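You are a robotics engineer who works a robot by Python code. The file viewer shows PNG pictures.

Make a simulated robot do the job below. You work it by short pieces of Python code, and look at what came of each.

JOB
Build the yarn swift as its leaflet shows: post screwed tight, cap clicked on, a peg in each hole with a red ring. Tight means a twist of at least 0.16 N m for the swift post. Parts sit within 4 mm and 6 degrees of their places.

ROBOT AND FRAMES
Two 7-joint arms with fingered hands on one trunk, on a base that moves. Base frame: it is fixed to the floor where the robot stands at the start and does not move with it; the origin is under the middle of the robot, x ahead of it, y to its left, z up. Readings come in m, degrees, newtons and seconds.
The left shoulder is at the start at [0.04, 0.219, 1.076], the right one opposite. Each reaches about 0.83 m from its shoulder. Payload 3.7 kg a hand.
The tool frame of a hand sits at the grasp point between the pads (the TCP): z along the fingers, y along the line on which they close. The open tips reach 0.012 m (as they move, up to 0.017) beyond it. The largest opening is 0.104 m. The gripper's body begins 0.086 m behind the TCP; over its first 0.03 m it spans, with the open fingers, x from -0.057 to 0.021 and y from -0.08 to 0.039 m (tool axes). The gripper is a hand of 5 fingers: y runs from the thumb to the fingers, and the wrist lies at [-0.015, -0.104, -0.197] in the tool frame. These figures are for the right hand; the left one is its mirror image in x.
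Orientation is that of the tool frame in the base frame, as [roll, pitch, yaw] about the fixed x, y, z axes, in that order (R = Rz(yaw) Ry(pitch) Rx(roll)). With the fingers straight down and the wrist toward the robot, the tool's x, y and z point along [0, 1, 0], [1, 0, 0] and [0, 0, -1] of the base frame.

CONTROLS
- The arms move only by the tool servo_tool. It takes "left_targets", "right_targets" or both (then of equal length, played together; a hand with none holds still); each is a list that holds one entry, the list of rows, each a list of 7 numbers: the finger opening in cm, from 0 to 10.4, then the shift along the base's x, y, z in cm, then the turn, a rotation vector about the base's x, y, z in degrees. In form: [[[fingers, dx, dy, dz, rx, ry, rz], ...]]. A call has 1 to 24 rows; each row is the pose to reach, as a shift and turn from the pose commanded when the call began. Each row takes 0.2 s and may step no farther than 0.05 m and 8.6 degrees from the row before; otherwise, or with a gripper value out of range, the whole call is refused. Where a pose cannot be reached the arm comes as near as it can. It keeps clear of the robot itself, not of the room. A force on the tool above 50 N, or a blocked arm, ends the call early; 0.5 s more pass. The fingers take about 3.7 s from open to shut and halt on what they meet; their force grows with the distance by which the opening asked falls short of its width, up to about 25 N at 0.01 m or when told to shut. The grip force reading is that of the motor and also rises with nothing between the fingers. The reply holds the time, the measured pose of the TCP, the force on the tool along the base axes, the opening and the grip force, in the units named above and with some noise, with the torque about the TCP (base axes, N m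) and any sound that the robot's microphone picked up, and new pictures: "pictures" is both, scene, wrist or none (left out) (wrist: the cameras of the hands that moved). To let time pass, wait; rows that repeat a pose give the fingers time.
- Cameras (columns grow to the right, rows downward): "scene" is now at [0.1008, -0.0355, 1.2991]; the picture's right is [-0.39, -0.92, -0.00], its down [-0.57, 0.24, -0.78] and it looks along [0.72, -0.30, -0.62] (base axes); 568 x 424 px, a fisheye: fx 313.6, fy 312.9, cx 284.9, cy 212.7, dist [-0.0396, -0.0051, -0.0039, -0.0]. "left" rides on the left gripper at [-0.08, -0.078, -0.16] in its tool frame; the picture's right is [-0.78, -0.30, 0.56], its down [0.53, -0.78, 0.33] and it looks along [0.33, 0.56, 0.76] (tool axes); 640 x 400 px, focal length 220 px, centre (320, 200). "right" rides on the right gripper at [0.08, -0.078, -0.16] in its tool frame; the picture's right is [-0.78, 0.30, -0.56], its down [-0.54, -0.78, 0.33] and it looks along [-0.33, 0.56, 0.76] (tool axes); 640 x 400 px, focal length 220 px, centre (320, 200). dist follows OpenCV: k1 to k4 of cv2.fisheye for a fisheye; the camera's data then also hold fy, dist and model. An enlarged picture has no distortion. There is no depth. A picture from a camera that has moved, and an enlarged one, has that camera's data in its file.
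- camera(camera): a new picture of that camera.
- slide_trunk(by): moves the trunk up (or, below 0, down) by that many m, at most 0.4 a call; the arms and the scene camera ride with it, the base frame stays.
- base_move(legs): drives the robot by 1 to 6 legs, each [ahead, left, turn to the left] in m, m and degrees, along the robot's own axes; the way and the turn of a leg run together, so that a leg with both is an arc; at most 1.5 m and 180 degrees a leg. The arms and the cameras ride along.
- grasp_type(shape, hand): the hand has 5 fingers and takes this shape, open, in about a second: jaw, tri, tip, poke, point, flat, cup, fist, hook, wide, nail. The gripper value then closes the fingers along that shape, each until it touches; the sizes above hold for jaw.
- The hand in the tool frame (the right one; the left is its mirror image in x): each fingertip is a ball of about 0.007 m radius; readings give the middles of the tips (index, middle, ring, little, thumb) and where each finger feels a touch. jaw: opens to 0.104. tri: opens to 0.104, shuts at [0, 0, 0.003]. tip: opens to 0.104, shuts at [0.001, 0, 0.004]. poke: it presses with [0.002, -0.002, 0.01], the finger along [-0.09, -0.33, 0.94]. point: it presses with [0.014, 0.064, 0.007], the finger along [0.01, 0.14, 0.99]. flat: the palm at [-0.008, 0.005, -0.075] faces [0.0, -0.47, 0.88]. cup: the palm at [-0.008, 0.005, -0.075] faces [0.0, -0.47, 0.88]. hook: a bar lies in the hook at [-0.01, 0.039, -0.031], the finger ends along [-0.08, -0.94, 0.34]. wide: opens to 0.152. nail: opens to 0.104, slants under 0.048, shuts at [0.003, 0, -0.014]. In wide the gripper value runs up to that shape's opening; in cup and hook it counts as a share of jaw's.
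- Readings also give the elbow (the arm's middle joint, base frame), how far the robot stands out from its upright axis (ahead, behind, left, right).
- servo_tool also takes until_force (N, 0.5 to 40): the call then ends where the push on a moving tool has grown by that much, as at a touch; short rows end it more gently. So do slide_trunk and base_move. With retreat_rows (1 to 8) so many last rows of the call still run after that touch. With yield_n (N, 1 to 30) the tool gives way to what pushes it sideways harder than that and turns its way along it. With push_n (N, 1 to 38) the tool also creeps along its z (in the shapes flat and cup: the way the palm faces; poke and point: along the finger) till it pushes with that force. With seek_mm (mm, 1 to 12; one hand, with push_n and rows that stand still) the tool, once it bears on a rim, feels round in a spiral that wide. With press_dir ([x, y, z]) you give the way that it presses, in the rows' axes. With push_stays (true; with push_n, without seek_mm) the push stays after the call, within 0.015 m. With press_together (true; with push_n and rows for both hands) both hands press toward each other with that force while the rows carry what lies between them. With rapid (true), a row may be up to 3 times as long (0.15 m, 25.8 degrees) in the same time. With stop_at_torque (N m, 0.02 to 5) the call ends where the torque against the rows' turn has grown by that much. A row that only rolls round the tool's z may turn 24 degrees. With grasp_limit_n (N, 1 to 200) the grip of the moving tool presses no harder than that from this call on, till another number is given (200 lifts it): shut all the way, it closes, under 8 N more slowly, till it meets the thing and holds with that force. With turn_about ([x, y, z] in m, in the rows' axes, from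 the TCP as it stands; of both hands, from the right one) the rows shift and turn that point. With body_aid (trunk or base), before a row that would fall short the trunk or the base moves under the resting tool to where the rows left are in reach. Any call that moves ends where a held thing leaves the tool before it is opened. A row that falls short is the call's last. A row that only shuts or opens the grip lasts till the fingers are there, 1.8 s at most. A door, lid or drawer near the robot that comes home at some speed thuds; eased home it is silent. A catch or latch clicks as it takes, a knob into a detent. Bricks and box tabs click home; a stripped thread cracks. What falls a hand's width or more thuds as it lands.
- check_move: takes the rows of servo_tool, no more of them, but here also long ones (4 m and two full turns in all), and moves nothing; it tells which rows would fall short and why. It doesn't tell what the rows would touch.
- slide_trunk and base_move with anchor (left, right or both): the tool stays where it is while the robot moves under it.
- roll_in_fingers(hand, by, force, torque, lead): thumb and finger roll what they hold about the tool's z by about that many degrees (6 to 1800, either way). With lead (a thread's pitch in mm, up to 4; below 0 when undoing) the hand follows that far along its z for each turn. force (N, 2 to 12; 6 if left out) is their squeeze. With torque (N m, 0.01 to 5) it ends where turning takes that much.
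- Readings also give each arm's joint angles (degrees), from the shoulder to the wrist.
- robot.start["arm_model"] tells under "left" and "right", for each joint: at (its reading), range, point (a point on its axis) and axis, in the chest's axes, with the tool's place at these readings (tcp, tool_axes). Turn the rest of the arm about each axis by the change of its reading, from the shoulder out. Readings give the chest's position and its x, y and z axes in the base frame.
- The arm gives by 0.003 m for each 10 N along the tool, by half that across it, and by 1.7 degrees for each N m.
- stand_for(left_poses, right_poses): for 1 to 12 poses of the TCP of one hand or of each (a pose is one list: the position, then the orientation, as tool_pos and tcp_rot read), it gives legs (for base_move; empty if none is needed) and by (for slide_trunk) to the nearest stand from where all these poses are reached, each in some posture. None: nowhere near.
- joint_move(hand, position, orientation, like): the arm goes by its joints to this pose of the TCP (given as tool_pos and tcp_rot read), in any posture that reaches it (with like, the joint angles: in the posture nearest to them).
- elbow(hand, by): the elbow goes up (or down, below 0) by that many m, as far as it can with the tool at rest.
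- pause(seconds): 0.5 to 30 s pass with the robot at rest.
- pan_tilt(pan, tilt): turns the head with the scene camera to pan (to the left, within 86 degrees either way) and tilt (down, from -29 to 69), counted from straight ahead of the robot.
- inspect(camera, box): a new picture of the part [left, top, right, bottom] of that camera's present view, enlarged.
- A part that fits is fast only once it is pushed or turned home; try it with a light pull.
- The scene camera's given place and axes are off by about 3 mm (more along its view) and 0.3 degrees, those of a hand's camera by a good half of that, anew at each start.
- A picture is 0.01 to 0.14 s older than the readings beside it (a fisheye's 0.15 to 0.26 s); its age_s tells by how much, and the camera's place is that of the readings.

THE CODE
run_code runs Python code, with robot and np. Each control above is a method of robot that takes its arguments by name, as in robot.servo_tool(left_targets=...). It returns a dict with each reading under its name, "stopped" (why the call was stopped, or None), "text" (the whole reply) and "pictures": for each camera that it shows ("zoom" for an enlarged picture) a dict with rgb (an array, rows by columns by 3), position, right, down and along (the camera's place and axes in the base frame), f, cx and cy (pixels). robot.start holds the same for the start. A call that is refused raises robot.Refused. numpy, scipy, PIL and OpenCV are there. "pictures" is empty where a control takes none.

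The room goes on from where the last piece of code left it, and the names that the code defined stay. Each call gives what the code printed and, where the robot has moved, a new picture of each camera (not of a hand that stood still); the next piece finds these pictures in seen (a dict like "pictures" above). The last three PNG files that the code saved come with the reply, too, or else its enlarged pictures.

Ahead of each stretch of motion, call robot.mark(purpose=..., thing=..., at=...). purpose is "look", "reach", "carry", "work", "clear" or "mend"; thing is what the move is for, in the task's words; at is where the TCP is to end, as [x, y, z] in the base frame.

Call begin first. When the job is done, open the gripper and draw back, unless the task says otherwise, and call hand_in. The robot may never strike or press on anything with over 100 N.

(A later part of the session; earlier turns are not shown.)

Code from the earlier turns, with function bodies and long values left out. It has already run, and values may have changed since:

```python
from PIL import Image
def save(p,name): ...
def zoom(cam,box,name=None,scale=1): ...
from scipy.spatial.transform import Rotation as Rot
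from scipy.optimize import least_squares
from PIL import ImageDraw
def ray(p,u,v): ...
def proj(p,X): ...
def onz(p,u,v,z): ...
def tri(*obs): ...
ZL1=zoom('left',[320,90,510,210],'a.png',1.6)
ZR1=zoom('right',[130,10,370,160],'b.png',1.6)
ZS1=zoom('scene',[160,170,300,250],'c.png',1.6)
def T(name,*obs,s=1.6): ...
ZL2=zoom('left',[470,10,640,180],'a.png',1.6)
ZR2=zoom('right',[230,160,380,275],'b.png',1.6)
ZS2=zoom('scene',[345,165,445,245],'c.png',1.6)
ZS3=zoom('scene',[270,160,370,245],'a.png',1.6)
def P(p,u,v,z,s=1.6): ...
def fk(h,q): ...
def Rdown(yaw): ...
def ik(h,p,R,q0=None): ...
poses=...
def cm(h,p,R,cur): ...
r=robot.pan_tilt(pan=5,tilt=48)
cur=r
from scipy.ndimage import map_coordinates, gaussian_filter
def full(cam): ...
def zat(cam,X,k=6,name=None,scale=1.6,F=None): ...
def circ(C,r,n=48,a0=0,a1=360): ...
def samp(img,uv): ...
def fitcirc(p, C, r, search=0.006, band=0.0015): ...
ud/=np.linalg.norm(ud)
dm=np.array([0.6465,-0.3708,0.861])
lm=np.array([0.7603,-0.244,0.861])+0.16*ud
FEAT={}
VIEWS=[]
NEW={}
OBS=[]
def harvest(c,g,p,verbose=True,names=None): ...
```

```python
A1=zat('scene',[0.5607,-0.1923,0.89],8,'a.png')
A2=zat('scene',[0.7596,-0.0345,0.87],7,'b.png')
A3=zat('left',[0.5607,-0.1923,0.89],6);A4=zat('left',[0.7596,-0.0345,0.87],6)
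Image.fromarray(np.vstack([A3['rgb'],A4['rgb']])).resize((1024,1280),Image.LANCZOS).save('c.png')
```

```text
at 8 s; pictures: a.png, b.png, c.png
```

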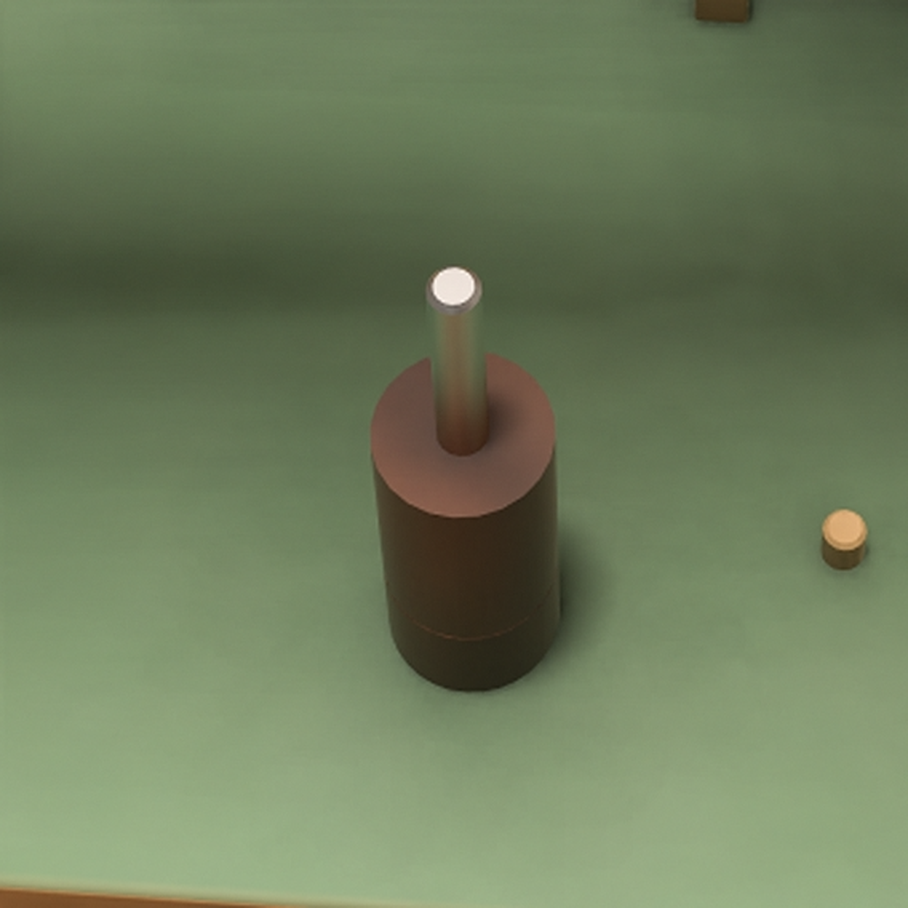

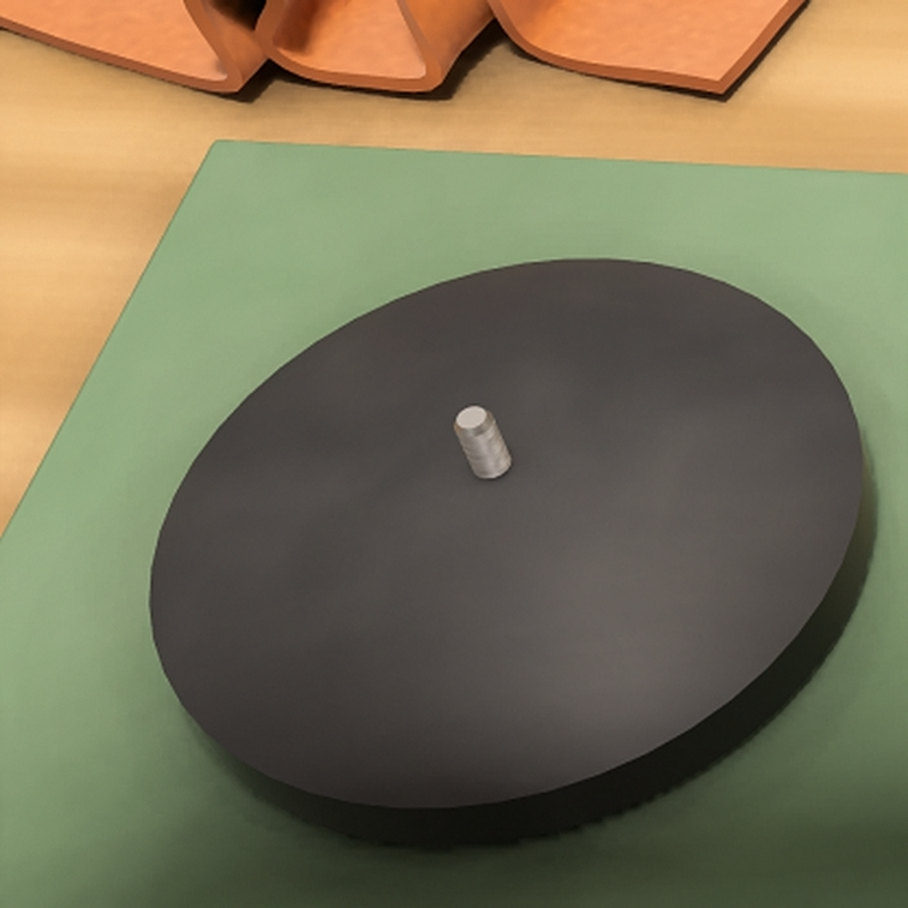

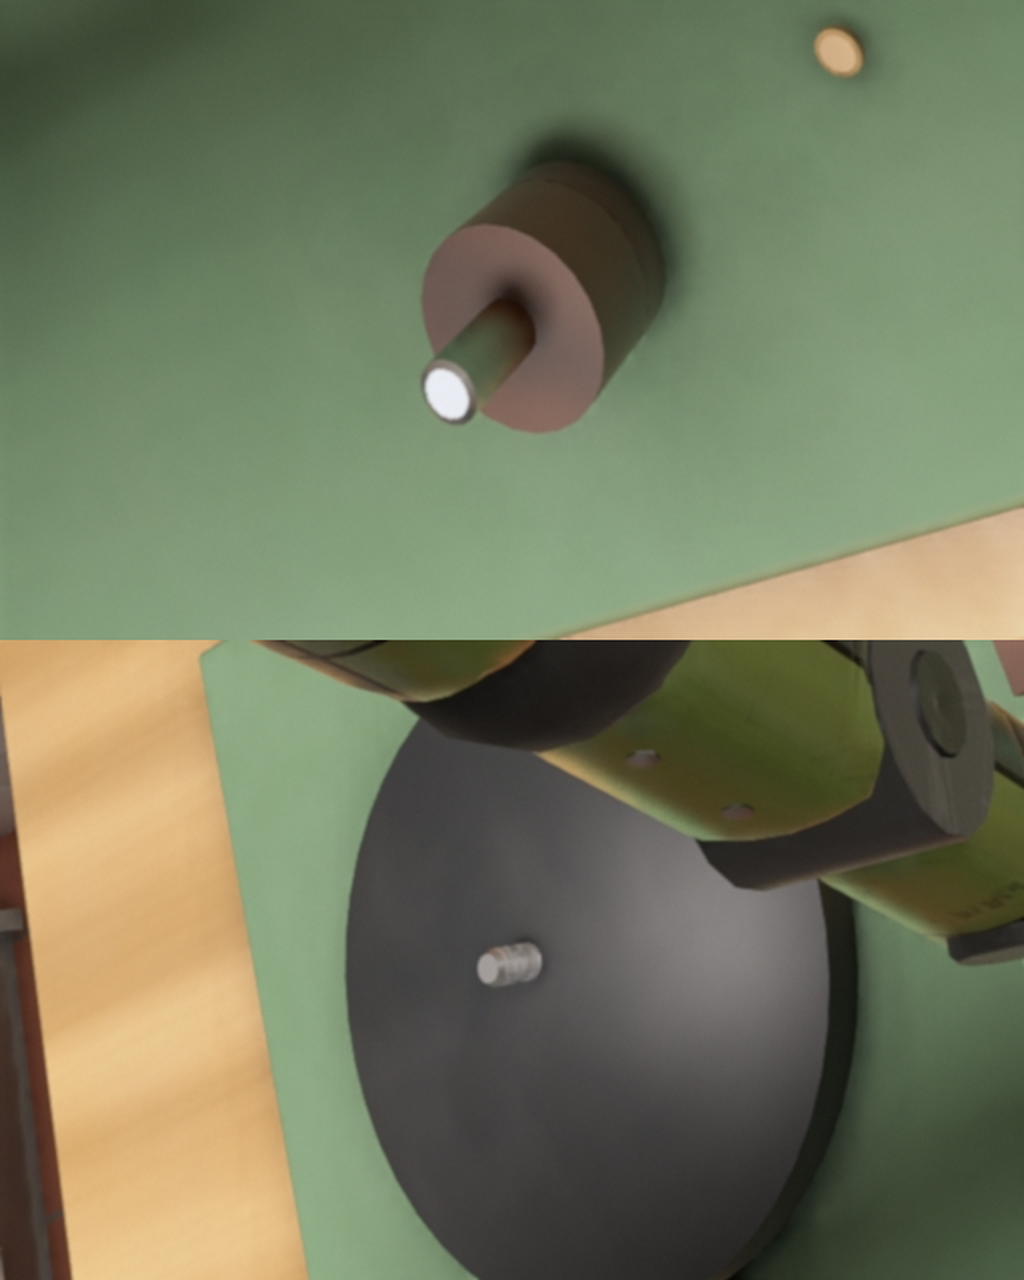

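```python
def addobs(k,g,p,u,v,s=1.6): OBS.append((k,p['cam'],g,p,np.array([(u+.5)/s-.5,(v+.5)/s-.5])))
PTS={k:v[0].copy() for k,v in FEAT.items()}
PTS.update(stud=np.array([.7586,-.0346,.8824]),pin0=np.array([.5607,-.1923,.9353]),nub1=np.array([.5515,-.252,.84]),nub2=np.array([.5164,-.3,.84]),
 peg1=np.array([.5083,-.3758,.93]),peg2=np.array([.492,-.4176,.93]),peg3=np.array([.4765,-.46,.93]),peg4=np.array([.461,-.503,.93]))
for a in [('stud','L0',ZL1,156,291),('stud','R0',ZR1,283,104),('stud','S0',ZS1,249,270),('stud','S1',A2,471,417.5),('stud','L1',A4,489,968-640),
 ('pin0','L0',ZL1,850,295),('pin0','R0',ZR1,373,453),('pin0','S0',ZS1,803,363),('pin0','S1',A1,453.5,286),('pin0','L1',A3,447,393),
 ('nub1','S1',A1,844.5,527),('nub1','L1',A3,838,52),('nub1','S0',ZS3,359,666),('nub2','S0',ZS3,602,714),('nub2','R0',ZR2,175,152),('nub2','L0',ZL2,796,536),
 ('peg1','R0',ZR2,428,190),('peg1','S0',ZS2,258,364),('peg2','R0',ZR2,506,290),('peg2','S0',ZS2,432,367),('peg3','R0',ZR2,583,385),('peg3','S0',ZS2,607,371),('peg4','R0',ZR2,659,480),('peg4','S0',ZS2,783,375)]: addobs(*a)
CAL={c:np.zeros(6) for c in ('scene','left','right')};GRP={}
def fix(p,d=None,g=None):
    d=CAL[p['cam']] if d is None else d
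    if g is not None: d=d+GRP.get(g,0)
    A=np.c_[p['right'],p['down'],p['along']];U,_,Vt=np.linalg.svd(A);A=U@Vt
    B=A@Rot.from_rotvec(d[3:]).as_matrix();q=dict(p);q.update(position=p['position']+A@d[:3],right=B[:,0],down=B[:,1],along=B[:,2]);return q
def bundle(sp=0.0002,sr=0.03,verbose=True):
    cams=list(CAL);ks=sorted({o[0] for o in OBS});gs=sorted({o[2] for o in OBS})
    ci=np.array([cams.index(o[1]) for o in OBS]);ki=np.array([ks.index(o[0]) for o in OBS]);gi=np.array([gs.index(o[2]) for o in OBS])
    A=np.array([np.c_[o[3]['right'],o[3]['down'],o[3]['along']] for o in OBS]);Pp=np.array([o[3]['position'] for o in OBS])
    Dn=np.array([A[i].T@ray(o[3],*o[4])[1] for i,o in enumerate(OBS)])
    pri=np.array([[.002,.002,.004,*[np.radians(.25)]*3],[.0012,.0012,.002,*[np.radians(.15)]*3],[.0012,.0012,.002,*[np.radians(.15)]*3]])
    gp=np.array([sp]*3+[np.radians(sr)]*3)
    top=[ks.index(k) for k in ks if k[0] in 'dl' and k[1:].lstrip('-').isdigit() and k!='d0']
    def un(x): return x[:18].reshape(3,6)*pri,x[18:18+6*len(gs)].reshape(-1,6)*gp,x[18+6*len(gs):].reshape(-1,3)/1000
    def res(x):
        c,g,X=un(x);d=c[ci]+g[gi]
        v=np.einsum('nji,nj->ni',A,X[ki]-Pp)-d[:,:3];v=Rot.from_rotvec(-d[:,3:]).apply(v)
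        return np.cross(v,Dn)*1000
    def f(x):
        X=un(x)[2]
        return np.r_[res(x).ravel()/0.15,x[:18+6*len(gs)],(X[top,2]-X[top,2].mean())/0.0002]
    x0=np.r_[(np.array([CAL[c] for c in cams])/pri).ravel(),np.zeros(6*len(gs)),np.array([PTS[k] for k in ks]).ravel()*1000]
    s=least_squares(f,x0,loss='soft_l1',f_scale=2.5,max_nfev=40);c,g,X=un(s.x)
    sd=np.sqrt(np.diag(np.linalg.pinv(s.jac.T@s.jac)))
    for i,k in enumerate(cams): CAL[k]=c[i];print(k,c[i,:3]*1000,np.degrees(c[i,3:]),'sd',(sd[6*i:6*i+3]*pri[i,:3]*1000).round(2))
    e=np.linalg.norm(res(s.x),axis=1)
    for i,k in enumerate(gs): 
        GRP[k]=g[i]
        if verbose: print(k,(g[i,:3]*1000).round(2),np.degrees(g[i,3:]).round(3),'rms',np.sqrt((e[gi==i]**2).mean()).round(2),(gi==i).sum())
    for i,k in enumerate(ks): 
        PTS[k]=X[i]
        if k in FEAT: FEAT[k]=(X[i],FEAT[k][1])
        if verbose: print(k,X[i],e[ki==i].max().round(2),sd[18+6*len(gs)+3*i:][:3].round(2))
bundle(verbose=False)
for k in ('peg1','peg2','peg3','peg4'): FEAT[k]=(PTS[k],0.005)
for k in ('nub1','nub2','stud','pin0'): FEAT[k]=(PTS[k],0.003)
for c,g in (('scene','S1'),('left','L1'),('right','R1')):
    F=full(c)
    for X in ((PTS['peg1']+PTS['peg2'])/2,(PTS['peg3']+PTS['peg4'])/2,(PTS['nub1']+PTS['nub2'])/2):
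        harvest(c,g,zat(c,X,5,F=F),names=['peg1','peg2','peg3','peg4','nub1','nub2'])
bundle()
save(NEW['scene',3],'a.png')
```

```text
scene [-2.9296 -0.3783  0.2571] [ 0.0888  0.14   -0.1043] sd [0.81 0.91 1.04]
left [-0.0683 -0.1088  0.8945] [-0.1836 -0.0751 -0.0747] sd [0.88 0.78 1.04]
right [-0.0134  0.3032  0.3734] [-0.0443  0.0826 -0.0788] sd [0.73 0.75 1.  ]
S1 peg1 [-0.8  3. ] 5.82 0.62 12 False
S1 peg2 [-0.5 -0.6] 4.98 0.16 77 True
S1 peg3 [-0.8 -0.7] 4.98 0.19 65 True
S1 peg4 [-0.9 -0.4] 4.96 0.04 57 True
S1 peg2 [-0.5 -0.6] 4.99 0.1 79 True
S1 peg3 [-0.9 -0.7] 4.98 0.06 63 True
S1 peg4 [-1.  -0.4] 4.95 0.05 56 True
S1 nub1 [-1.6 -0.4] 3.51 0.04 125 True
S1 nub2 [-0.8 -0.5] 3.45 0.11 109 True
L1 peg1 [-0.7 -0.7] 5.02 0.02 97 True
L1 peg2 [-0.6 -1. ] 5.01 0.02 92 True
L1 peg2 [-0.6 -1. ] 5.01 0.02 95 True
L1 nub1 [-0.7 -1.2] 3.38 0.13 138 True
L1 nub2 [-0.1 -1.1] 3.29 0.17 141 True
R1 peg1 [2.2 1.8] 5.43 0.25 119 True
R1 peg2 [2.4 1.3] 5.43 0.24 119 True
R1 peg3 [1.6 1.1] 5.17 0.35 107 False
R1 peg2 [2.5 1.4] 5.63 0.3 112 True
R1 peg3 [1.9 1.4] 5.47 0.37 103 False
R1 peg4 [2.1 1.7] 5.9 0.49 97 False
R1 peg1 [2.2 1.7] 5.43 0.23 113 True
R1 nub1 [1.4 1.4] 3.53 0.11 127 True
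R1 nub2 [2. 1.] 3.48 0.17 124 True
scene [-3.2121 -0.7634  0.7383] [ 0.0481  0.172  -0.1477] sd [0.79 0.86 1.03]
left [-0.0501 -0.1959  1.2931] [-0.2083 -0.0444 -0.1139] sd [0.88 0.76 1.04]
right [0.6879 0.4794 1.1211] [-0.0058  0.0132 -0.1228] sd [0.73 0.73 1.  ]
L0 [0.38 0.13 0.12] [-0.027  0.079  0.018] rms 0.19 15
L1 [-0.38 -0.14 -0.11] [ 0.018 -0.085 -0.022] rms 0.11 23
R0 [ 0.11 -0.28 -0.22] [0.006 0.018 0.003] rms 0.19 19
R1 [-0.09  0.3   0.23] [-0.006 -0.017 -0.008] rms 0.15 25
S0 [-0.13 -0.21 -0.12] [ 0.05  -0.05  -0.061] rms 0.17 22
S1 [0.1  0.2  0.13] [-0.048  0.054  0.057] rms 0.12 34
d-130 [ 0.6944 -0.2493  0.8613] 0.16 [1.09 0.93 1.14]
d-160 [ 0.7055 -0.2214  0.8615] 0.15 [1.11 0.95 1.15]
d-190 [ 0.7164 -0.1936  0.8613] 0.16 [1.12 0.97 1.15]
d0 [ 0.6468 -0.3701  0.852 ] 0.14 [1.03 0.87 1.15]
d130 [ 0.5991 -0.4907  0.8612] 0.16 [0.98 0.85 1.15]
d160 [ 0.5882 -0.5186  0.8614] 0.14 [0.97 0.85 1.15]
d190 [ 0.5771 -0.5464  0.8612] 0.18 [0.96 0.85 1.15]
l-130 [ 0.7502 -0.2713  0.8612] 0.17 [1.15 0.97 1.15]
l-160 [ 0.7613 -0.2434  0.8614] 0.14 [1.17 0.98 1.16]
l-190 [ 0.7721 -0.2155  0.8613] 0.14 [1.19 1.   1.15]
l0 [ 0.7025 -0.3919  0.8612] 0.21 [1.08 0.91 1.16]
l130 [ 0.6549 -0.5127  0.8612] 0.12 [1.04 0.89 1.16]
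l160 [ 0.644  -0.5406  0.8613] 0.14 [1.03 0.9  1.16]
l190 [ 0.6329 -0.5684  0.8612] 0.16 [1.03 0.9  1.16]
nub1 [ 0.5536 -0.2528  0.8409] 0.38 [0.95 0.84 1.15]
nub2 [ 0.5183 -0.3012  0.8405] 0.57 [0.92 0.8  1.15]
peg1 [ 0.5104 -0.3759  0.9316] 0.4 [0.87 0.77 1.1 ]
peg2 [ 0.4939 -0.4176  0.9314] 0.58 [0.85 0.76 1.1 ]
peg3 [ 0.4774 -0.4593  0.9313] 0.13 [0.84 0.8  1.12]
peg4 [ 0.4612 -0.5016  0.9307] 0.11 [0.84 0.81 1.12]
pin0 [ 0.5616 -0.1918  0.9351] 0.28 [0.94 0.85 1.09]
stud [ 0.7593 -0.034   0.8816] 0.33 [1.22 1.09 1.14]
wash [ 0.5635 -0.4387  0.8434] 0.14 [0.95 0.82 1.15]
at 8 s; pictures: a.png
```

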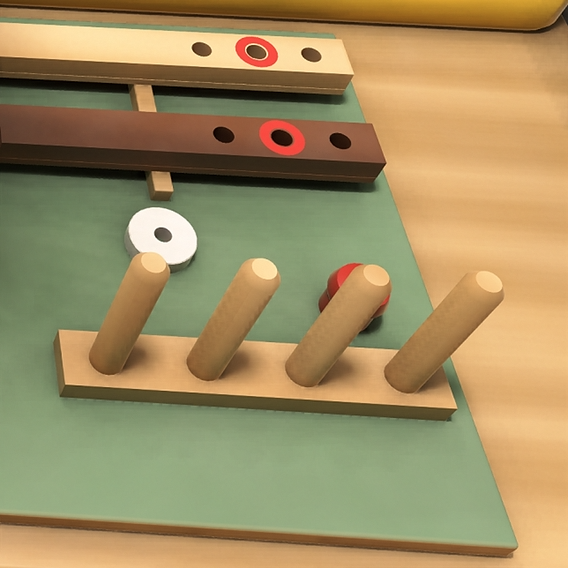

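```python
def overlay(p,curves,name=None,scale=1.6,g=None):
    q=fix(p,g=g);im=Image.fromarray(p['rgb']).resize((int(p['rgb'].shape[1]*scale),int(p['rgb'].shape[0]*scale)),Image.LANCZOS);d=ImageDraw.Draw(im)
    for c in curves:
        for u,v in (np.atleast_2d(proj(q,c))+.5)*scale-.5: d.ellipse([u-.8,v-.8,u+.8,v+.8],fill=(0,255,255))
    if name: im.save(name)
    return im
def zr(p,g,axis,pts,s=1.6):
    # pixels on one horizontal circle about a vertical axis -> z, r
    q=fix(p,g=g)
    so=least_squares(lambda x:[(np.linalg.norm(P(q,u,v,x[0],s)[:2]-axis[:2])-x[1])*1000 for u,v in pts],[axis[2]-0.04,0.015]);return so.x,so.fun
print('post top',zr(A1,'S1',PTS['pin0'],[(371,435),(555,435),(463,517),(400,374)]))
q=fix(A1,g='S1')
def zon(q,axis,r,u,v,s=1.6):
    o,d=ray(q,(u+.5)/s-.5,(v+.5)/s-.5);a=d[:2]@d[:2];w=o[:2]-axis[:2];b=w@d[:2];c=w@w-r*r
    t=(-b-np.sqrt(max(b*b-a*c,0)))/a;return (o+t*d)[2]
print('line',zon(q,PTS['pin0'],0.015,470,639),'bottom',zon(q,PTS['pin0'],0.015,474,690))
print('base rim',zr(A2,'S1',PTS['stud'],[(150,600),(862,470),(585,259),(415,807)]))
q=fix(A2,g='S1');print('stud foot',zon(q,PTS['stud'],0.004,497,477),'base bottom',zon(q,PTS['stud'],0.075,600,815))
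ax=PTS['pin0']*[1,1,0];sx=PTS['stud']*[1,1,0]
overlay(A1,[circ(ax+[0,0,z],r) for z,r in ((.8935,.015),(.8335,.015),(.935,.003))],'a.png',g='S1')
overlay(A2,[circ(sx+[0,0,z],r,90) for z,r in ((.8475,.075),(.8335,.075),(.8655,.004),(.8655,.015))],'b.png',g='S1');
```

```text
post top (array([0.8932, 0.0139]), array([-0.0296, -0.0572,  0.0408,  0.046 ]))
line 0.855036048703303 bottom 0.8367183382904116
base rim (array([0.8498, 0.0745]), array([ 0.3312, -0.2033, -0.1487,  0.0208]))
stud foot 0.8662237962333514 base bottom 0.8369924049525591
at 8 s; pictures: a.png, b.png
```

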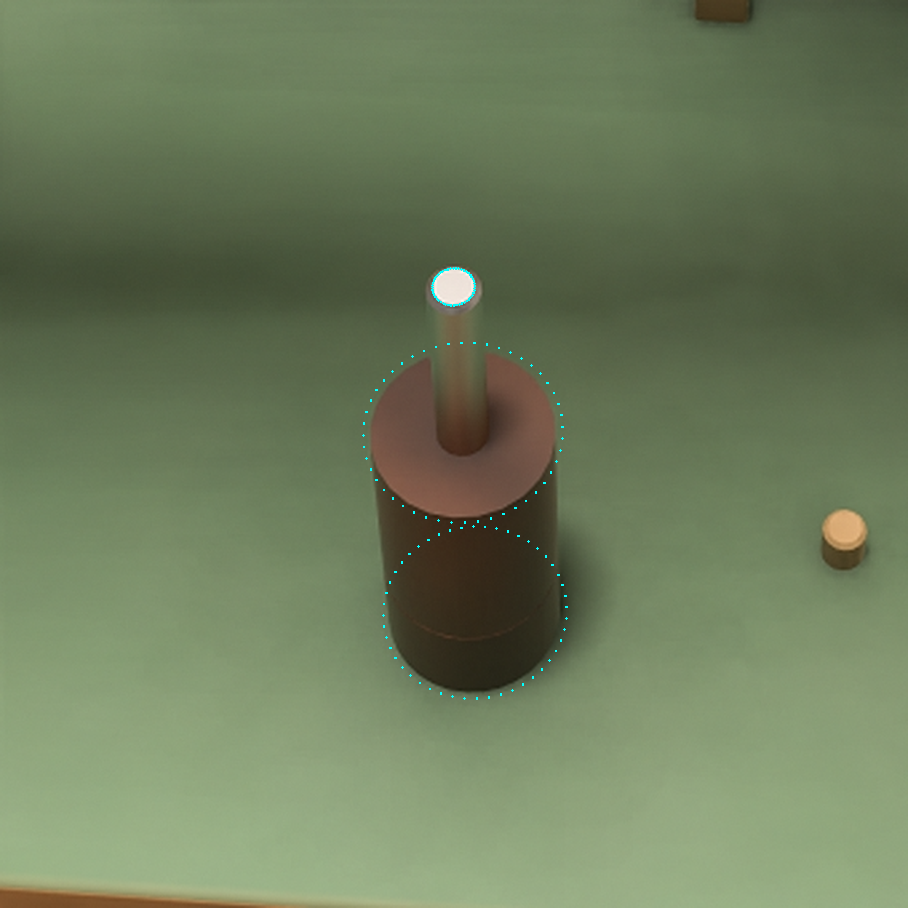

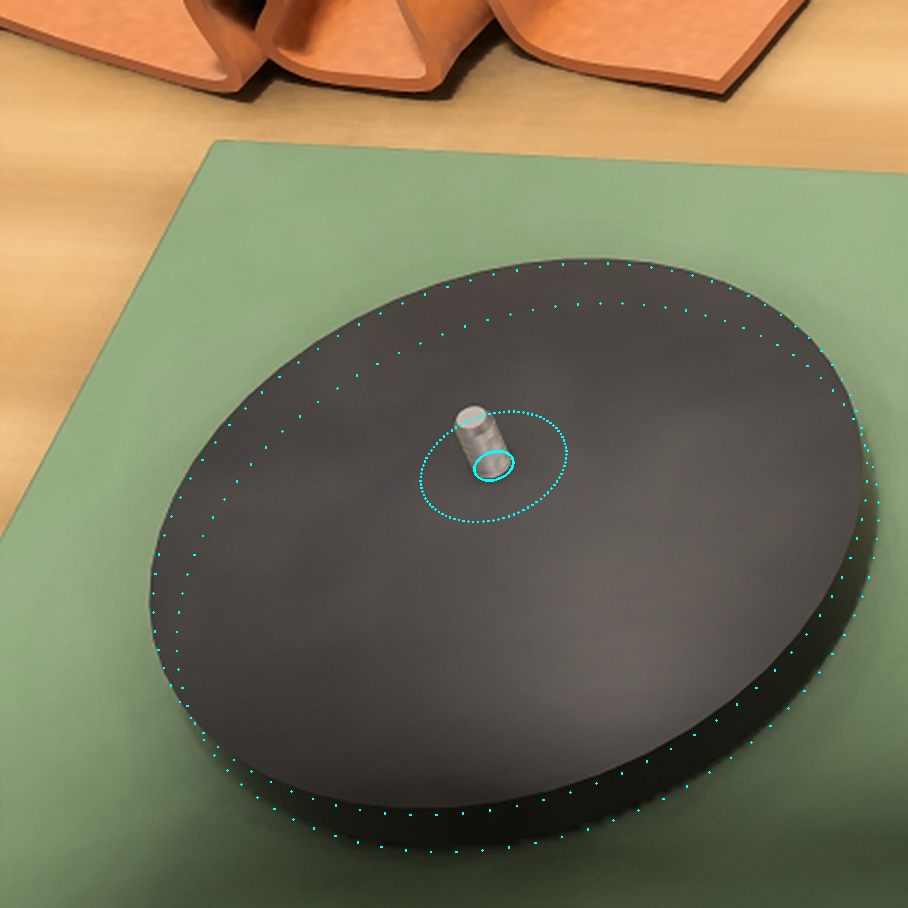

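```python
from scipy.spatial.transform import Slerp
MNT={'left':[],'right':[]}
def axes(p):
    A=np.c_[p['right'],p['down'],p['along']];U,_,Vt=np.linalg.svd(A);return U@Vt
def learn(r,h):
    p=full(h);R=Rot.from_euler('xyz',r[h+'_tcp_rot'],degrees=True).as_matrix()
    MNT[h].append((R.T@(p['position']-np.array(r[h+'_tool_pos'])),R.T@axes(p)))
for h in MNT:
    learn(cur,h)
    p=robot.start['pictures'][h];R=Rot.from_euler('xyz',robot.start[h+'_tcp_rot'],degrees=True).as_matrix()
    MNT[h].append((R.T@(p['position']-np.array(robot.start[h+'_tool_pos'])),R.T@axes(p)))
def tcp(h,p=None):
    p=p or full(h);t=np.mean([m[0] for m in MNT[h]],0);M=Rot.from_matrix([m[1] for m in MNT[h]]).mean().as_matrix()
    R=axes(p)@M.T;return p['position']-R@t,R
GR={'left':10.4,'right':10.4}
def plan(h,wps,v=0.035,w=7.0,rnd=0.04,nmin=2):
    # wps: (pos, R or None, grip cm or None); corners rounded, eased timing
    p0,R0=tcp(h);Ps=[p0];Rs=[R0];Gs=[GR[h]]
    for p,R,g in wps: Ps.append(np.array(p,float));Rs.append(Rs[-1] if R is None else R);Gs.append(Gs[-1] if g is None else g)
    c=[max(np.linalg.norm(Ps[i+1]-Ps[i])/v,np.degrees(Rot.from_matrix(Rs[i+1]@Rs[i].T).magnitude())/w,0.05) for i in range(len(wps))]
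    s=np.r_[0,np.cumsum(c)];S_=np.linspace(0,s[-1],400)
    V=np.c_[np.stack([np.interp(S_,s,np.array(Ps)[:,k]) for k in range(3)],1)-p0,(Slerp(s,Rot.from_matrix(Rs))(S_)*Rot.from_matrix(R0).inv()).as_rotvec(degrees=True),np.interp(S_,s,Gs)]
    if len(wps)>1 and rnd>0:
        k=int(min(rnd/v,0.9*min(c[0],c[-1]))/s[-1]*400)
        if k>1:
            E=np.vstack([2*V[0]-V[k:0:-1],V,2*V[-1]-V[-2:-k-2:-1]]);V=np.stack([np.convolve(E[:,j],np.ones(2*k+1)/(2*k+1),'valid') for j in range(7)],1)
    n=int(min(24,max(nmin,np.ceil(s[-1])+2)));t=np.arange(1,n+1)/n;a=min(0.5,2/n)
    u=np.where(t<a,t*t/(2*a),np.where(t>1-a,1-a-(1-t)**2/(2*a),t-a/2))/(1-a)
    O=np.stack([np.interp(u*s[-1],S_,V[:,j]) for j in range(7)],1)
    return [[float(np.clip(round(o[6],3),0,10.4)),*[float(x) for x in o[:3]*100],*[float(x) for x in o[3:6]]] for o in O]
SKIP=('trunk travel','robot x','stands out','chest','head pan','time_s')
def show(r,h=None):
    o={'left':'right','right':'left'}.get(h,'###')
    print('\n'.join(l for l in r['text'].split('\n') if not l.startswith(SKIP+(o+'_',))))
def run(h,rows,quiet=False,**kw):
    global cur
    cur=robot.servo_tool(**{h+'_targets':[rows]},**kw);GR[h]=rows[-1][0]
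    if not quiet or cur['stopped']: show(cur,h)
    return cur
def chk(h,rows): 
    t=robot.check_move(**{h+'_targets':[rows]})['text'];ok=t.startswith('every row is in reach')
    if not ok: print(t)
    return ok
def go(h,wps,v=0.035,w=7.0,rnd=0.04,nmin=2,hold=0,quiet=False,**kw):
    rows=plan(h,wps,v,w,rnd,nmin);rows+= [rows[-1]]*min(hold,24-len(rows))
    assert chk(h,rows)
    return run(h,rows,quiet,**kw)
def mark(a,b,c): robot.mark(purpose=a,thing=b,at=[round(float(x),4) for x in c])
def Z(p,z): return np.array([p[0],p[1],z])
mark('reach','swift post',Z(PTS['pin0'],0.881))
r=robot.grasp_type(shape='tip',hand='left');show(r,'left');learn(r,'left')
Rp=Rdown(-55)
r=go('left',[(Z(PTS['pin0'],1.0),Rp,6.0),(Z(PTS['pin0'],0.955),None,5.6)]);learn(r,'left')
print(tcp('left'),[m[0] for m in MNT['left']])
```

```text
left_tool_pos: [0.6607, -0.2955, 1.1679]
left_tcp_rot: [-179.9, -0.1, 67.3]
left_force: [0.9, -1.0, 0.5]
left_torque: [0.0, -0.01, 0.0]
left_grip_width: 0.0981
left_gripper_force: 0.2
left_shape: tip
left_fingertips: [[-0.0005, 0.0583, 0.0022], [0.0095, -0.0041, -0.0417], [0.0254, -0.0085, -0.0502], [0.0358, -0.0085, -0.0549], [0.0001, -0.0595, 0.0024]]
left_joint angles: [100.2, 10.4, -59.4, 92.4, 62.3, -113.8, 68.9]
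left_elbow: [0.6409, -0.0017, 1.2092]
left_tool_pos: [0.5612, -0.19, 0.9576]
left_tcp_rot: [-179.9, -0.4, 35.3]
left_force: [0.0, 0.0, 0.0]
left_torque: [0.04, 0.02, -0.04]
left_grip_width: 0.0542
left_gripper_force: 0.0
left_shape: tip
left_fingertips: [[-0.0005, 0.0341, 0.004], [0.0091, -0.0044, -0.0472], [0.0254, -0.0071, -0.0554], [0.0361, -0.0077, -0.0624], [0.0, -0.0349, 0.0034]]
left_joint angles: [82.2, 40.5, -79.7, 140.4, 56.2, -83.3, 66.9]
left_elbow: [0.6468, 0.1622, 1.1144]
left joints allow a turn about the tool's z of: [240.0, -100.0]
(array([ 0.5609, -0.1908,  0.957 ]), array([[ 0.8153,  0.579 ,  0.0049],
       [ 0.579 , -0.8154,  0.0037],
       [ 0.0061, -0.0002, -1.    ]])) [array([-0.0805, -0.078 , -0.1607]), array([-0.0814, -0.0782, -0.1611]), array([-0.0804, -0.0779, -0.1608]), array([-0.0816, -0.0776, -0.16  ])]
at 12 s; pictures: scene, left
```

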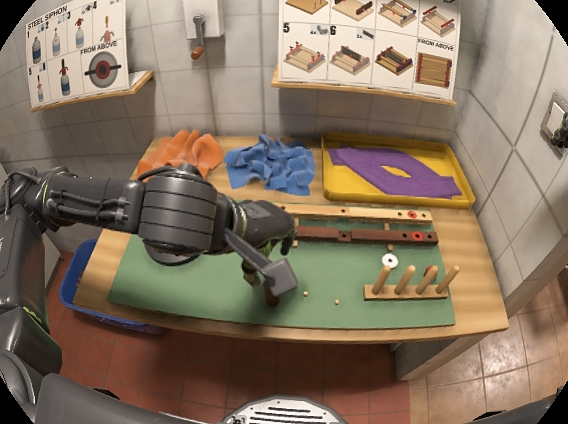

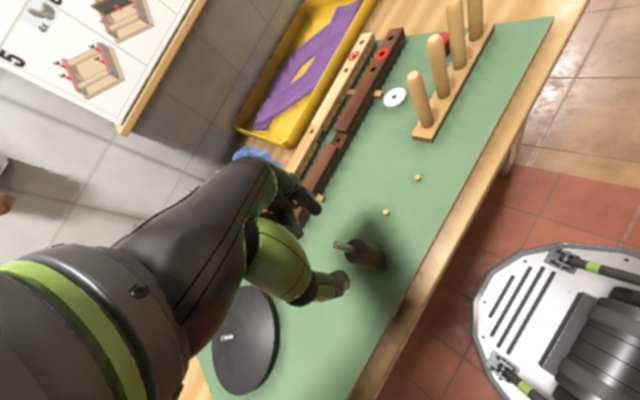

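```python
def harvest(c,g,p,verbose=True,names=None,search=0.002,tol=0.25):
    q=fix(p)
    for k,(X,r) in FEAT.items():
        if names and k not in names: continue
        if (X-p['position'])@p['along']<0.03: continue
        o=fitcirc(q,X,r,search=search,band=0.0008 if r<0.004 else 0.0015)
        if o is None: continue
        ok=o[2]<tol and abs(o[1]-r)<0.0008 and o[3]>25
        if verbose: print(g,k,((o[0]-X)*1000).round(1)[:2],round(o[1]*1000,2),round(o[2],2),round(o[3]),ok)
        if ok: OBS.append((k,c,g,p,proj(q,o[0])))
def survey(c,g,names,k=5,verbose=True):
    F=full(c);H,W=F['rgb'].shape[:2]
    for n in names:
        X=PTS[n];u,v=proj(F,X)
        if (X-F['position'])@F['along']>0.03 and 8<u<W-8 and 8<v<H-8: harvest(c,g,zat(c,X,k,F=F),verbose,[n])
survey('left','L2',['pin0','stud','nub1','nub2','wash','d0','d130','d160','d190','l130','l160','l190','l0','peg1','peg2'])
B1=zat('left',PTS['pin0']+[0,0,0.02],3,'a.png');B2=zat('left',PTS['stud']-[0,0,0.008],12,'b.png')
B3=zat('right',tcp('left')[0]+[0,0,0.02],5,'c.png')
```

```text
L2 pin0 [-0.1  0.3] 3.86 0.34 8 False
L2 stud [0.9 0.9] 3.14 0.13 81 True
L2 nub1 [0.3 0.3] 3.55 0.1 125 True
L2 nub2 [0.8 0.4] 3.46 0.19 104 True
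L2 wash [0.8 0.5] 4.22 0.04 223 True
L2 d0 [0.8 0.3] 4.41 0.07 100 True
L2 d130 [0.9 0.6] 5.12 0.06 116 True
L2 d160 [0.9 0.6] 11.54 0.13 92 True
L2 d190 [1.  0.9] 5.09 0.07 118 True
L2 l130 [0.9 0.7] 5.1 0.07 216 True
L2 l160 [1.  0.6] 11.15 0.36 147 False
L2 l190 [1.  0.9] 5.1 0.08 211 True
L2 l0 [0.8 0.3] 4.41 0.07 201 True
L2 peg1 [0.5 0.7] 5.01 0.12 81 True
L2 peg2 [0.6 0.7] 5.03 0.15 72 True
at 12 s; pictures: a.png, b.png, c.png
```

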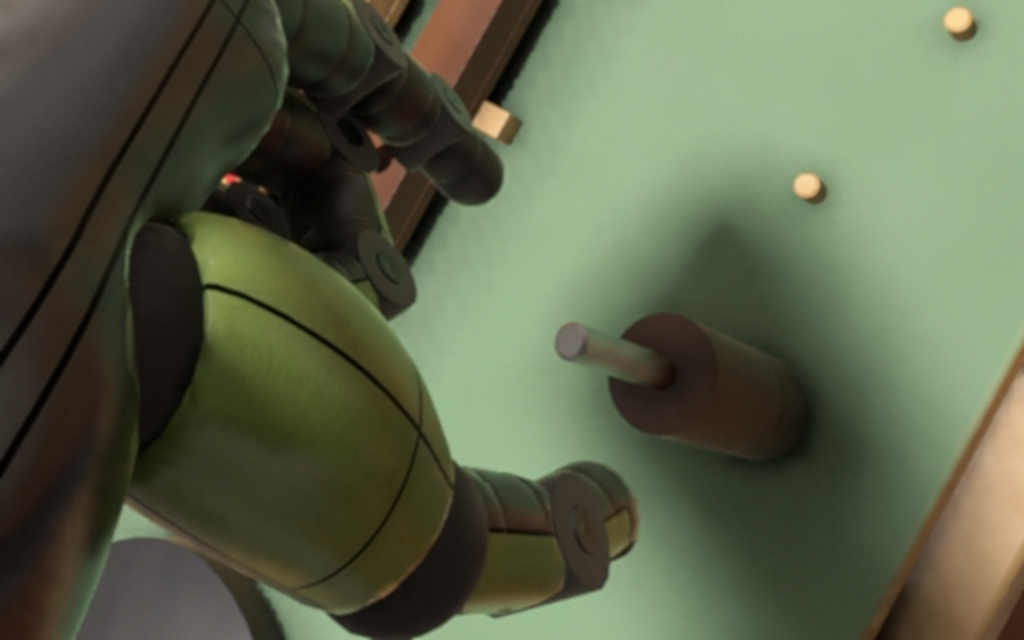

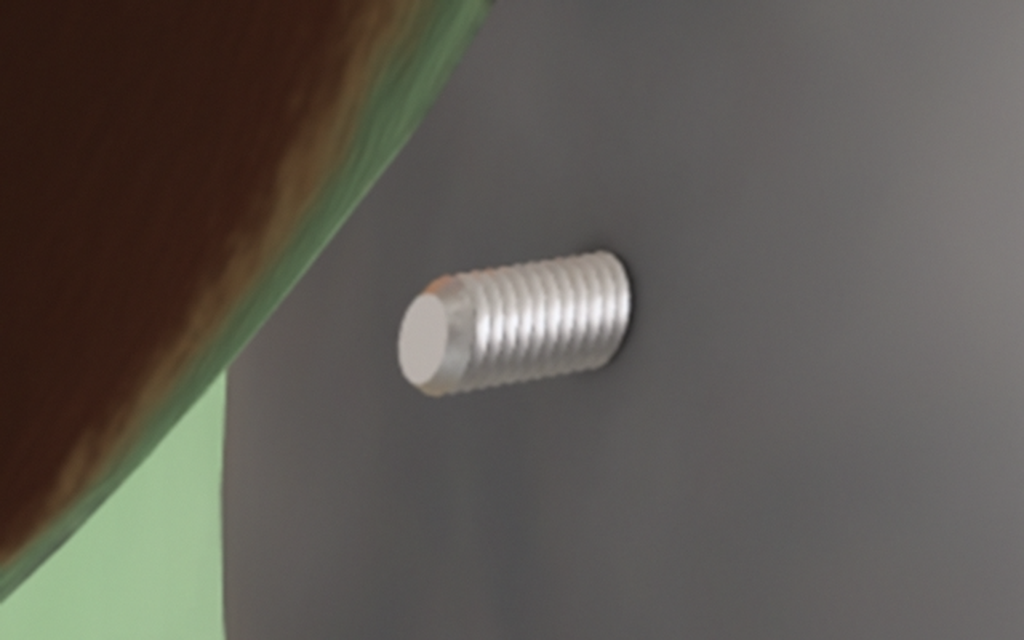

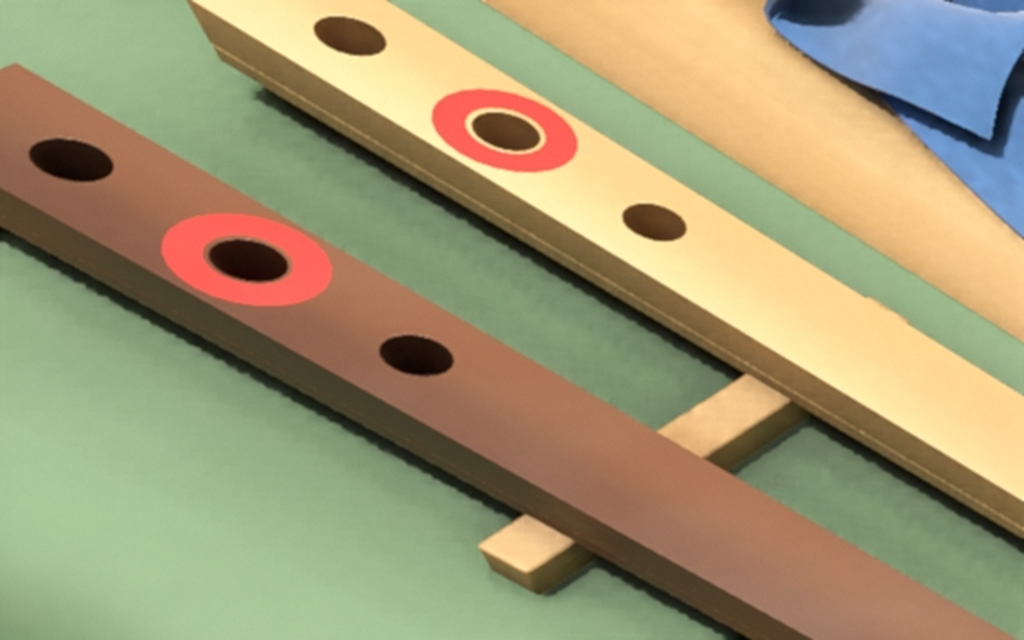

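```python
addobs('pin0','L2',B1,571,342)
bundle(verbose=False)
for k in ('pin0','stud','wash'): print(k,PTS[k])
print({k:(v[:3]*1000).round(2).tolist()+np.degrees(v[3:]).round(2).tolist() for k,v in GRP.items()})
print('pin by L2',P(fix(B1),571,342,PTS['pin0'][2]))
r=go('left',[(Z(PTS['pin0'],0.914),Rp,2.6)],v=0.012,hold=2);learn(r,'left')
print(tcp('left'))
B1=zat('left',PTS['pin0']-[0,0,0.03],3,'a.png')
```

```text
scene [-3.114  -0.4396  1.0126] [ 0.1021  0.1648 -0.1626] sd [0.51 0.8  0.89]
left [-0.3177 -0.3527  1.4708] [-0.1691  0.0182 -0.1308] sd [0.63 0.5  0.87]
right [0.7273 0.4935 1.347 ] [ 0.0342  0.0432 -0.1262] sd [0.65 0.56 0.87]
pin0 [ 0.5621 -0.1919  0.9349]
stud [ 0.7597 -0.0341  0.8815]
wash [ 0.5641 -0.439   0.8433]
{'L0': [0.39, 0.17, 0.21, -0.04, 0.04, 0.01], 'L1': [-0.33, -0.15, -0.11, 0.0, -0.16, -0.04], 'R0': [0.09, -0.23, -0.18, -0.0, 0.02, -0.0], 'R1': [-0.07, 0.24, 0.19, 0.0, -0.02, -0.0], 'S0': [-0.12, -0.16, -0.09, 0.04, -0.05, -0.06], 'S1': [0.09, 0.15, 0.09, -0.04, 0.05, 0.05], 'L2': [-0.04, -0.03, -0.07, 0.03, 0.03, 0.02]}
pin by L2 [ 0.5618 -0.1918  0.9349]
left_tool_pos: [0.5617, -0.1915, 0.9128]
left_tcp_rot: [179.9, 0.1, 34.8]
left_force: [0.3, 0.7, -0.3]
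left_mean force: [-0.11, 0.09, -0.1]
left_torque: [-0.03, -0.01, -0.02]
left_grip_width: 0.0255
left_gripper_force: 0.1
left_shape: tip
left_fingertips: [[-0.0012, 0.0194, 0.0044], [0.0091, -0.0044, -0.0472], [0.0249, -0.007, -0.0553], [0.0361, -0.0077, -0.0624], [-0.0007, -0.0205, 0.0032]]
left_joint angles: [75.7, 41.6, -84.2, 139.6, 46.5, -79.5, 66.0]
left_elbow: [0.6419, 0.1671, 1.0853]
left joints allow a turn about the tool's z of: [240.0, -90.0]
(array([ 0.5621, -0.1923,  0.9129]), array([[ 0.8204,  0.5717, -0.0004],
       [ 0.5717, -0.8204, -0.0036],
       [-0.0024,  0.0027, -1.    ]]))
at 14 s; pictures: scene, left, a.png
```

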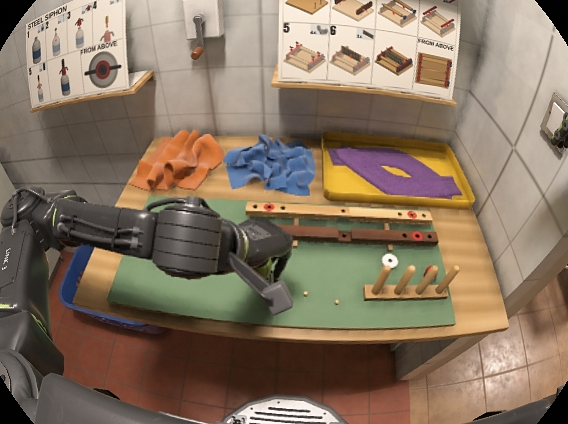

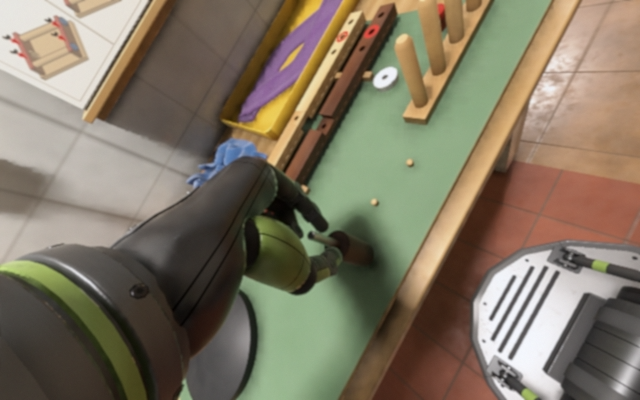

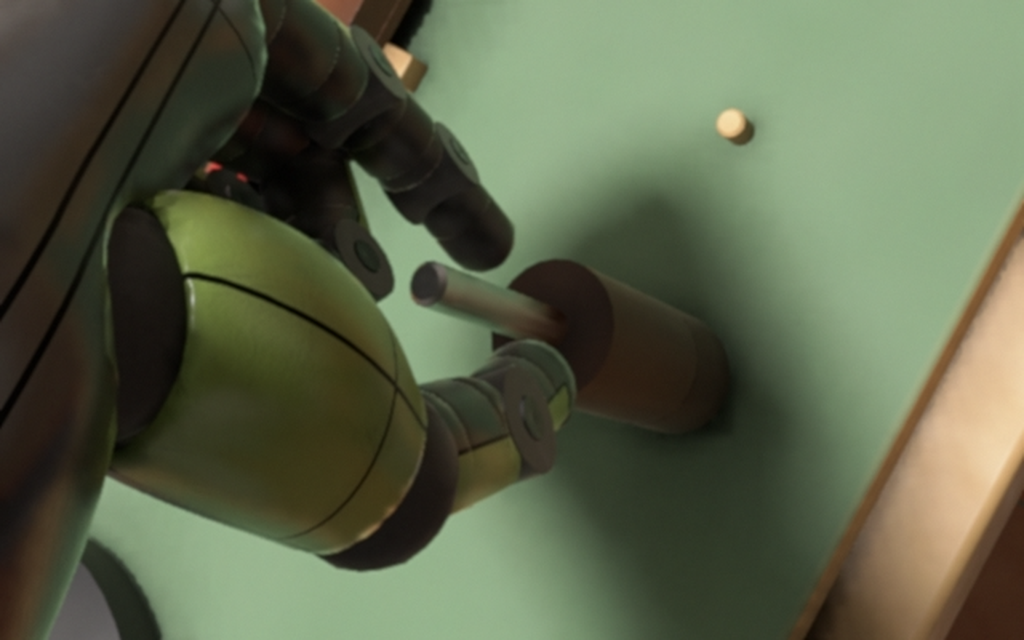

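```python
p,R=tcp('left');d=(Z(PTS['pin0'],p[2])-R@np.array([-0.001,-0.0005,0])-p)*100;d[2]=0;print(d)
r=run('left',[[1.8,*d,0,0,0],[0,*d,0,0,0],[0,*d,0,0,0]],grasp_limit_n=12);learn(r,'left')
print(tcp('left'))
B1=zat('left',PTS['pin0']-[0,0,0.04],4)
ax=PTS['pin0']*[1,1,0]
overlay(B1,[circ(ax+[0,0,z],r) for z,r in ((.893,.014),(.833,.014),(.935,.003))],'a.png');
```

```text
[0.1123 0.0481 0.    ]
left_tool_pos: [0.5641, -0.1903, 0.9145]
left_tcp_rot: [179.8, 0.1, 34.8]
left_force: [0.1, -0.1, 0.8]
left_mean force: [0.0, 0.06, -0.1]
left_torque: [-0.04, -0.01, 0.0]
left_grip_width: 0.0051
left_gripper_force: 12.0
left_shape: tip
left_fingertips: [[-0.0001, 0.0076, 0.0041], [0.0093, -0.0028, -0.0536], [0.0256, -0.0073, -0.0608], [0.0361, -0.0081, -0.0671], [0.0003, -0.0095, 0.0029]]
left_touch: [[-0.0015, 0.0038, 0.0042], -, -, -, [0.0003, -0.004, 0.0025]]
left_joint angles: [75.7, 41.8, -84.1, 139.5, 46.6, -79.3, 65.8]
left_elbow: [0.6396, 0.1695, 1.0872]
left joints allow a turn about the tool's z of: [240.0, -100.0]
(array([ 0.5645, -0.1916,  0.9136]), array([[ 0.8212,  0.5707,  0.0011],
       [ 0.5707, -0.8212, -0.0042],
       [-0.0016,  0.0041, -1.    ]]))
at 16 s; pictures: scene, left, a.png
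```

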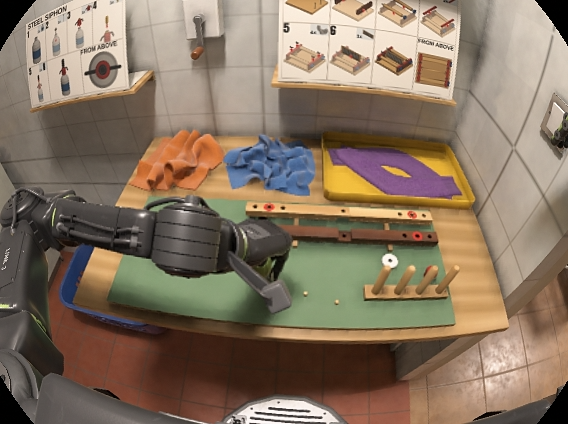

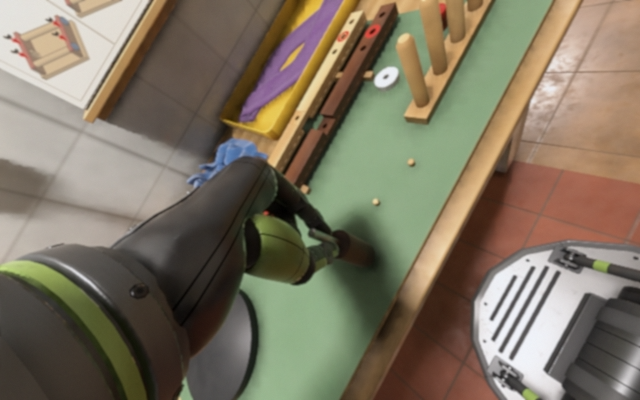

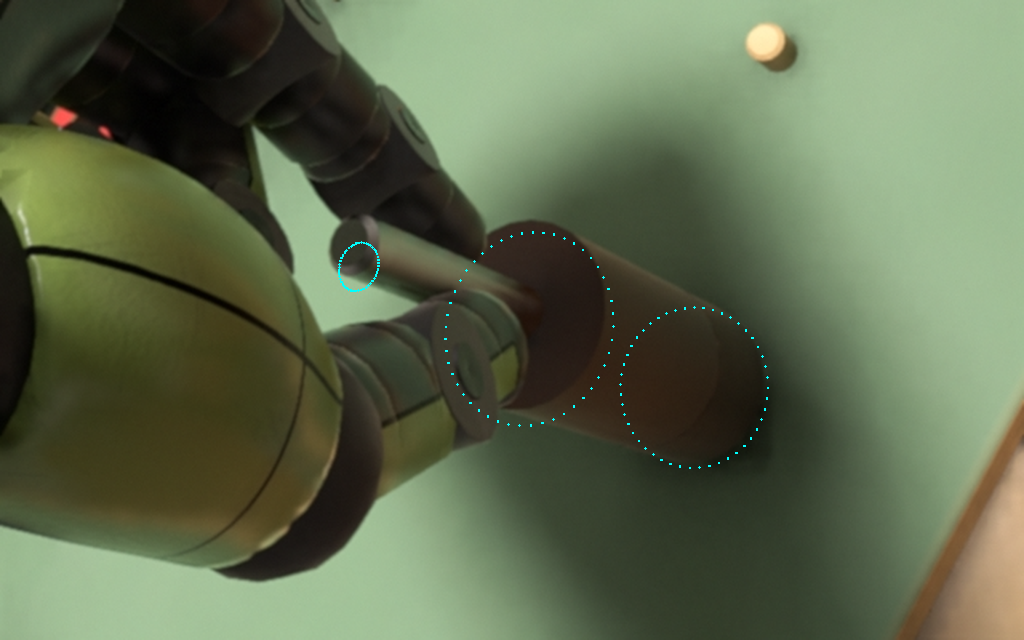

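```python
mark('carry','swift post',Z(PTS['stud'],0.96))
p,R=tcp('left')
r=go('left',[(p+[0,0,0.018],None,0)],v=0.008,quiet=True);print(r['left_force'],r['left_grip_width'])
r=go('left',[(Z(p,0.975),None,0),(Z(PTS['stud'],0.995),Rdown(-65),0),(Z(PTS['stud'],0.975),None,0)],v=0.03,hold=2);learn(r,'left')
print(tcp('left'))
sx=PTS['stud']*[1,1,0]
B1=zat('left',sx+[0,0,0.935],3.5);B2=zat('scene',sx+[0,0,0.93],6)
cs=[circ(sx+[0,0,z],r) for z,r in ((.9545,.014),(.8945,.014),(.9965,.003),(.8815,.003))]
overlay(B1,cs,'a.png');overlay(B2,cs,'b.png');
```

```text
[-0.6, 0.0, -0.8] 0.0042
left_tool_pos: [0.7601, -0.0336, 0.9778]
left_tcp_rot: [-179.8, 0.3, 25.3]
left_force: [0.4, -0.3, -1.5]
left_mean force: [-0.02, -0.12, -0.71]
left_torque: [-0.02, 0.02, -0.01]
left_grip_width: 0.0042
left_gripper_force: 12.2
left_shape: tip
left_fingertips: [[-0.0011, 0.0081, 0.0043], [0.0092, -0.0013, -0.0576], [0.0253, -0.004, -0.0657], [0.0376, -0.0065, -0.0711], [0.0003, -0.0095, 0.0029]]
left_touch: [[-0.001, 0.0041, 0.0037], -, -, -, [0.001, -0.0041, 0.0033]]
left_joint angles: [77.0, 71.1, -69.1, 108.7, 92.8, -62.9, -5.9]
left_elbow: [0.564, 0.3088, 1.1282]
left joints allow a turn about the tool's z of: [160.0, -170.0]
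(array([ 0.7591, -0.0337,  0.9766]), array([[ 0.905 ,  0.4253, -0.0084],
       [ 0.4254, -0.905 , -0.0008],
       [-0.0079, -0.0028, -1.    ]]))
at 21 s; pictures: scene, left, a.png, b.png
```

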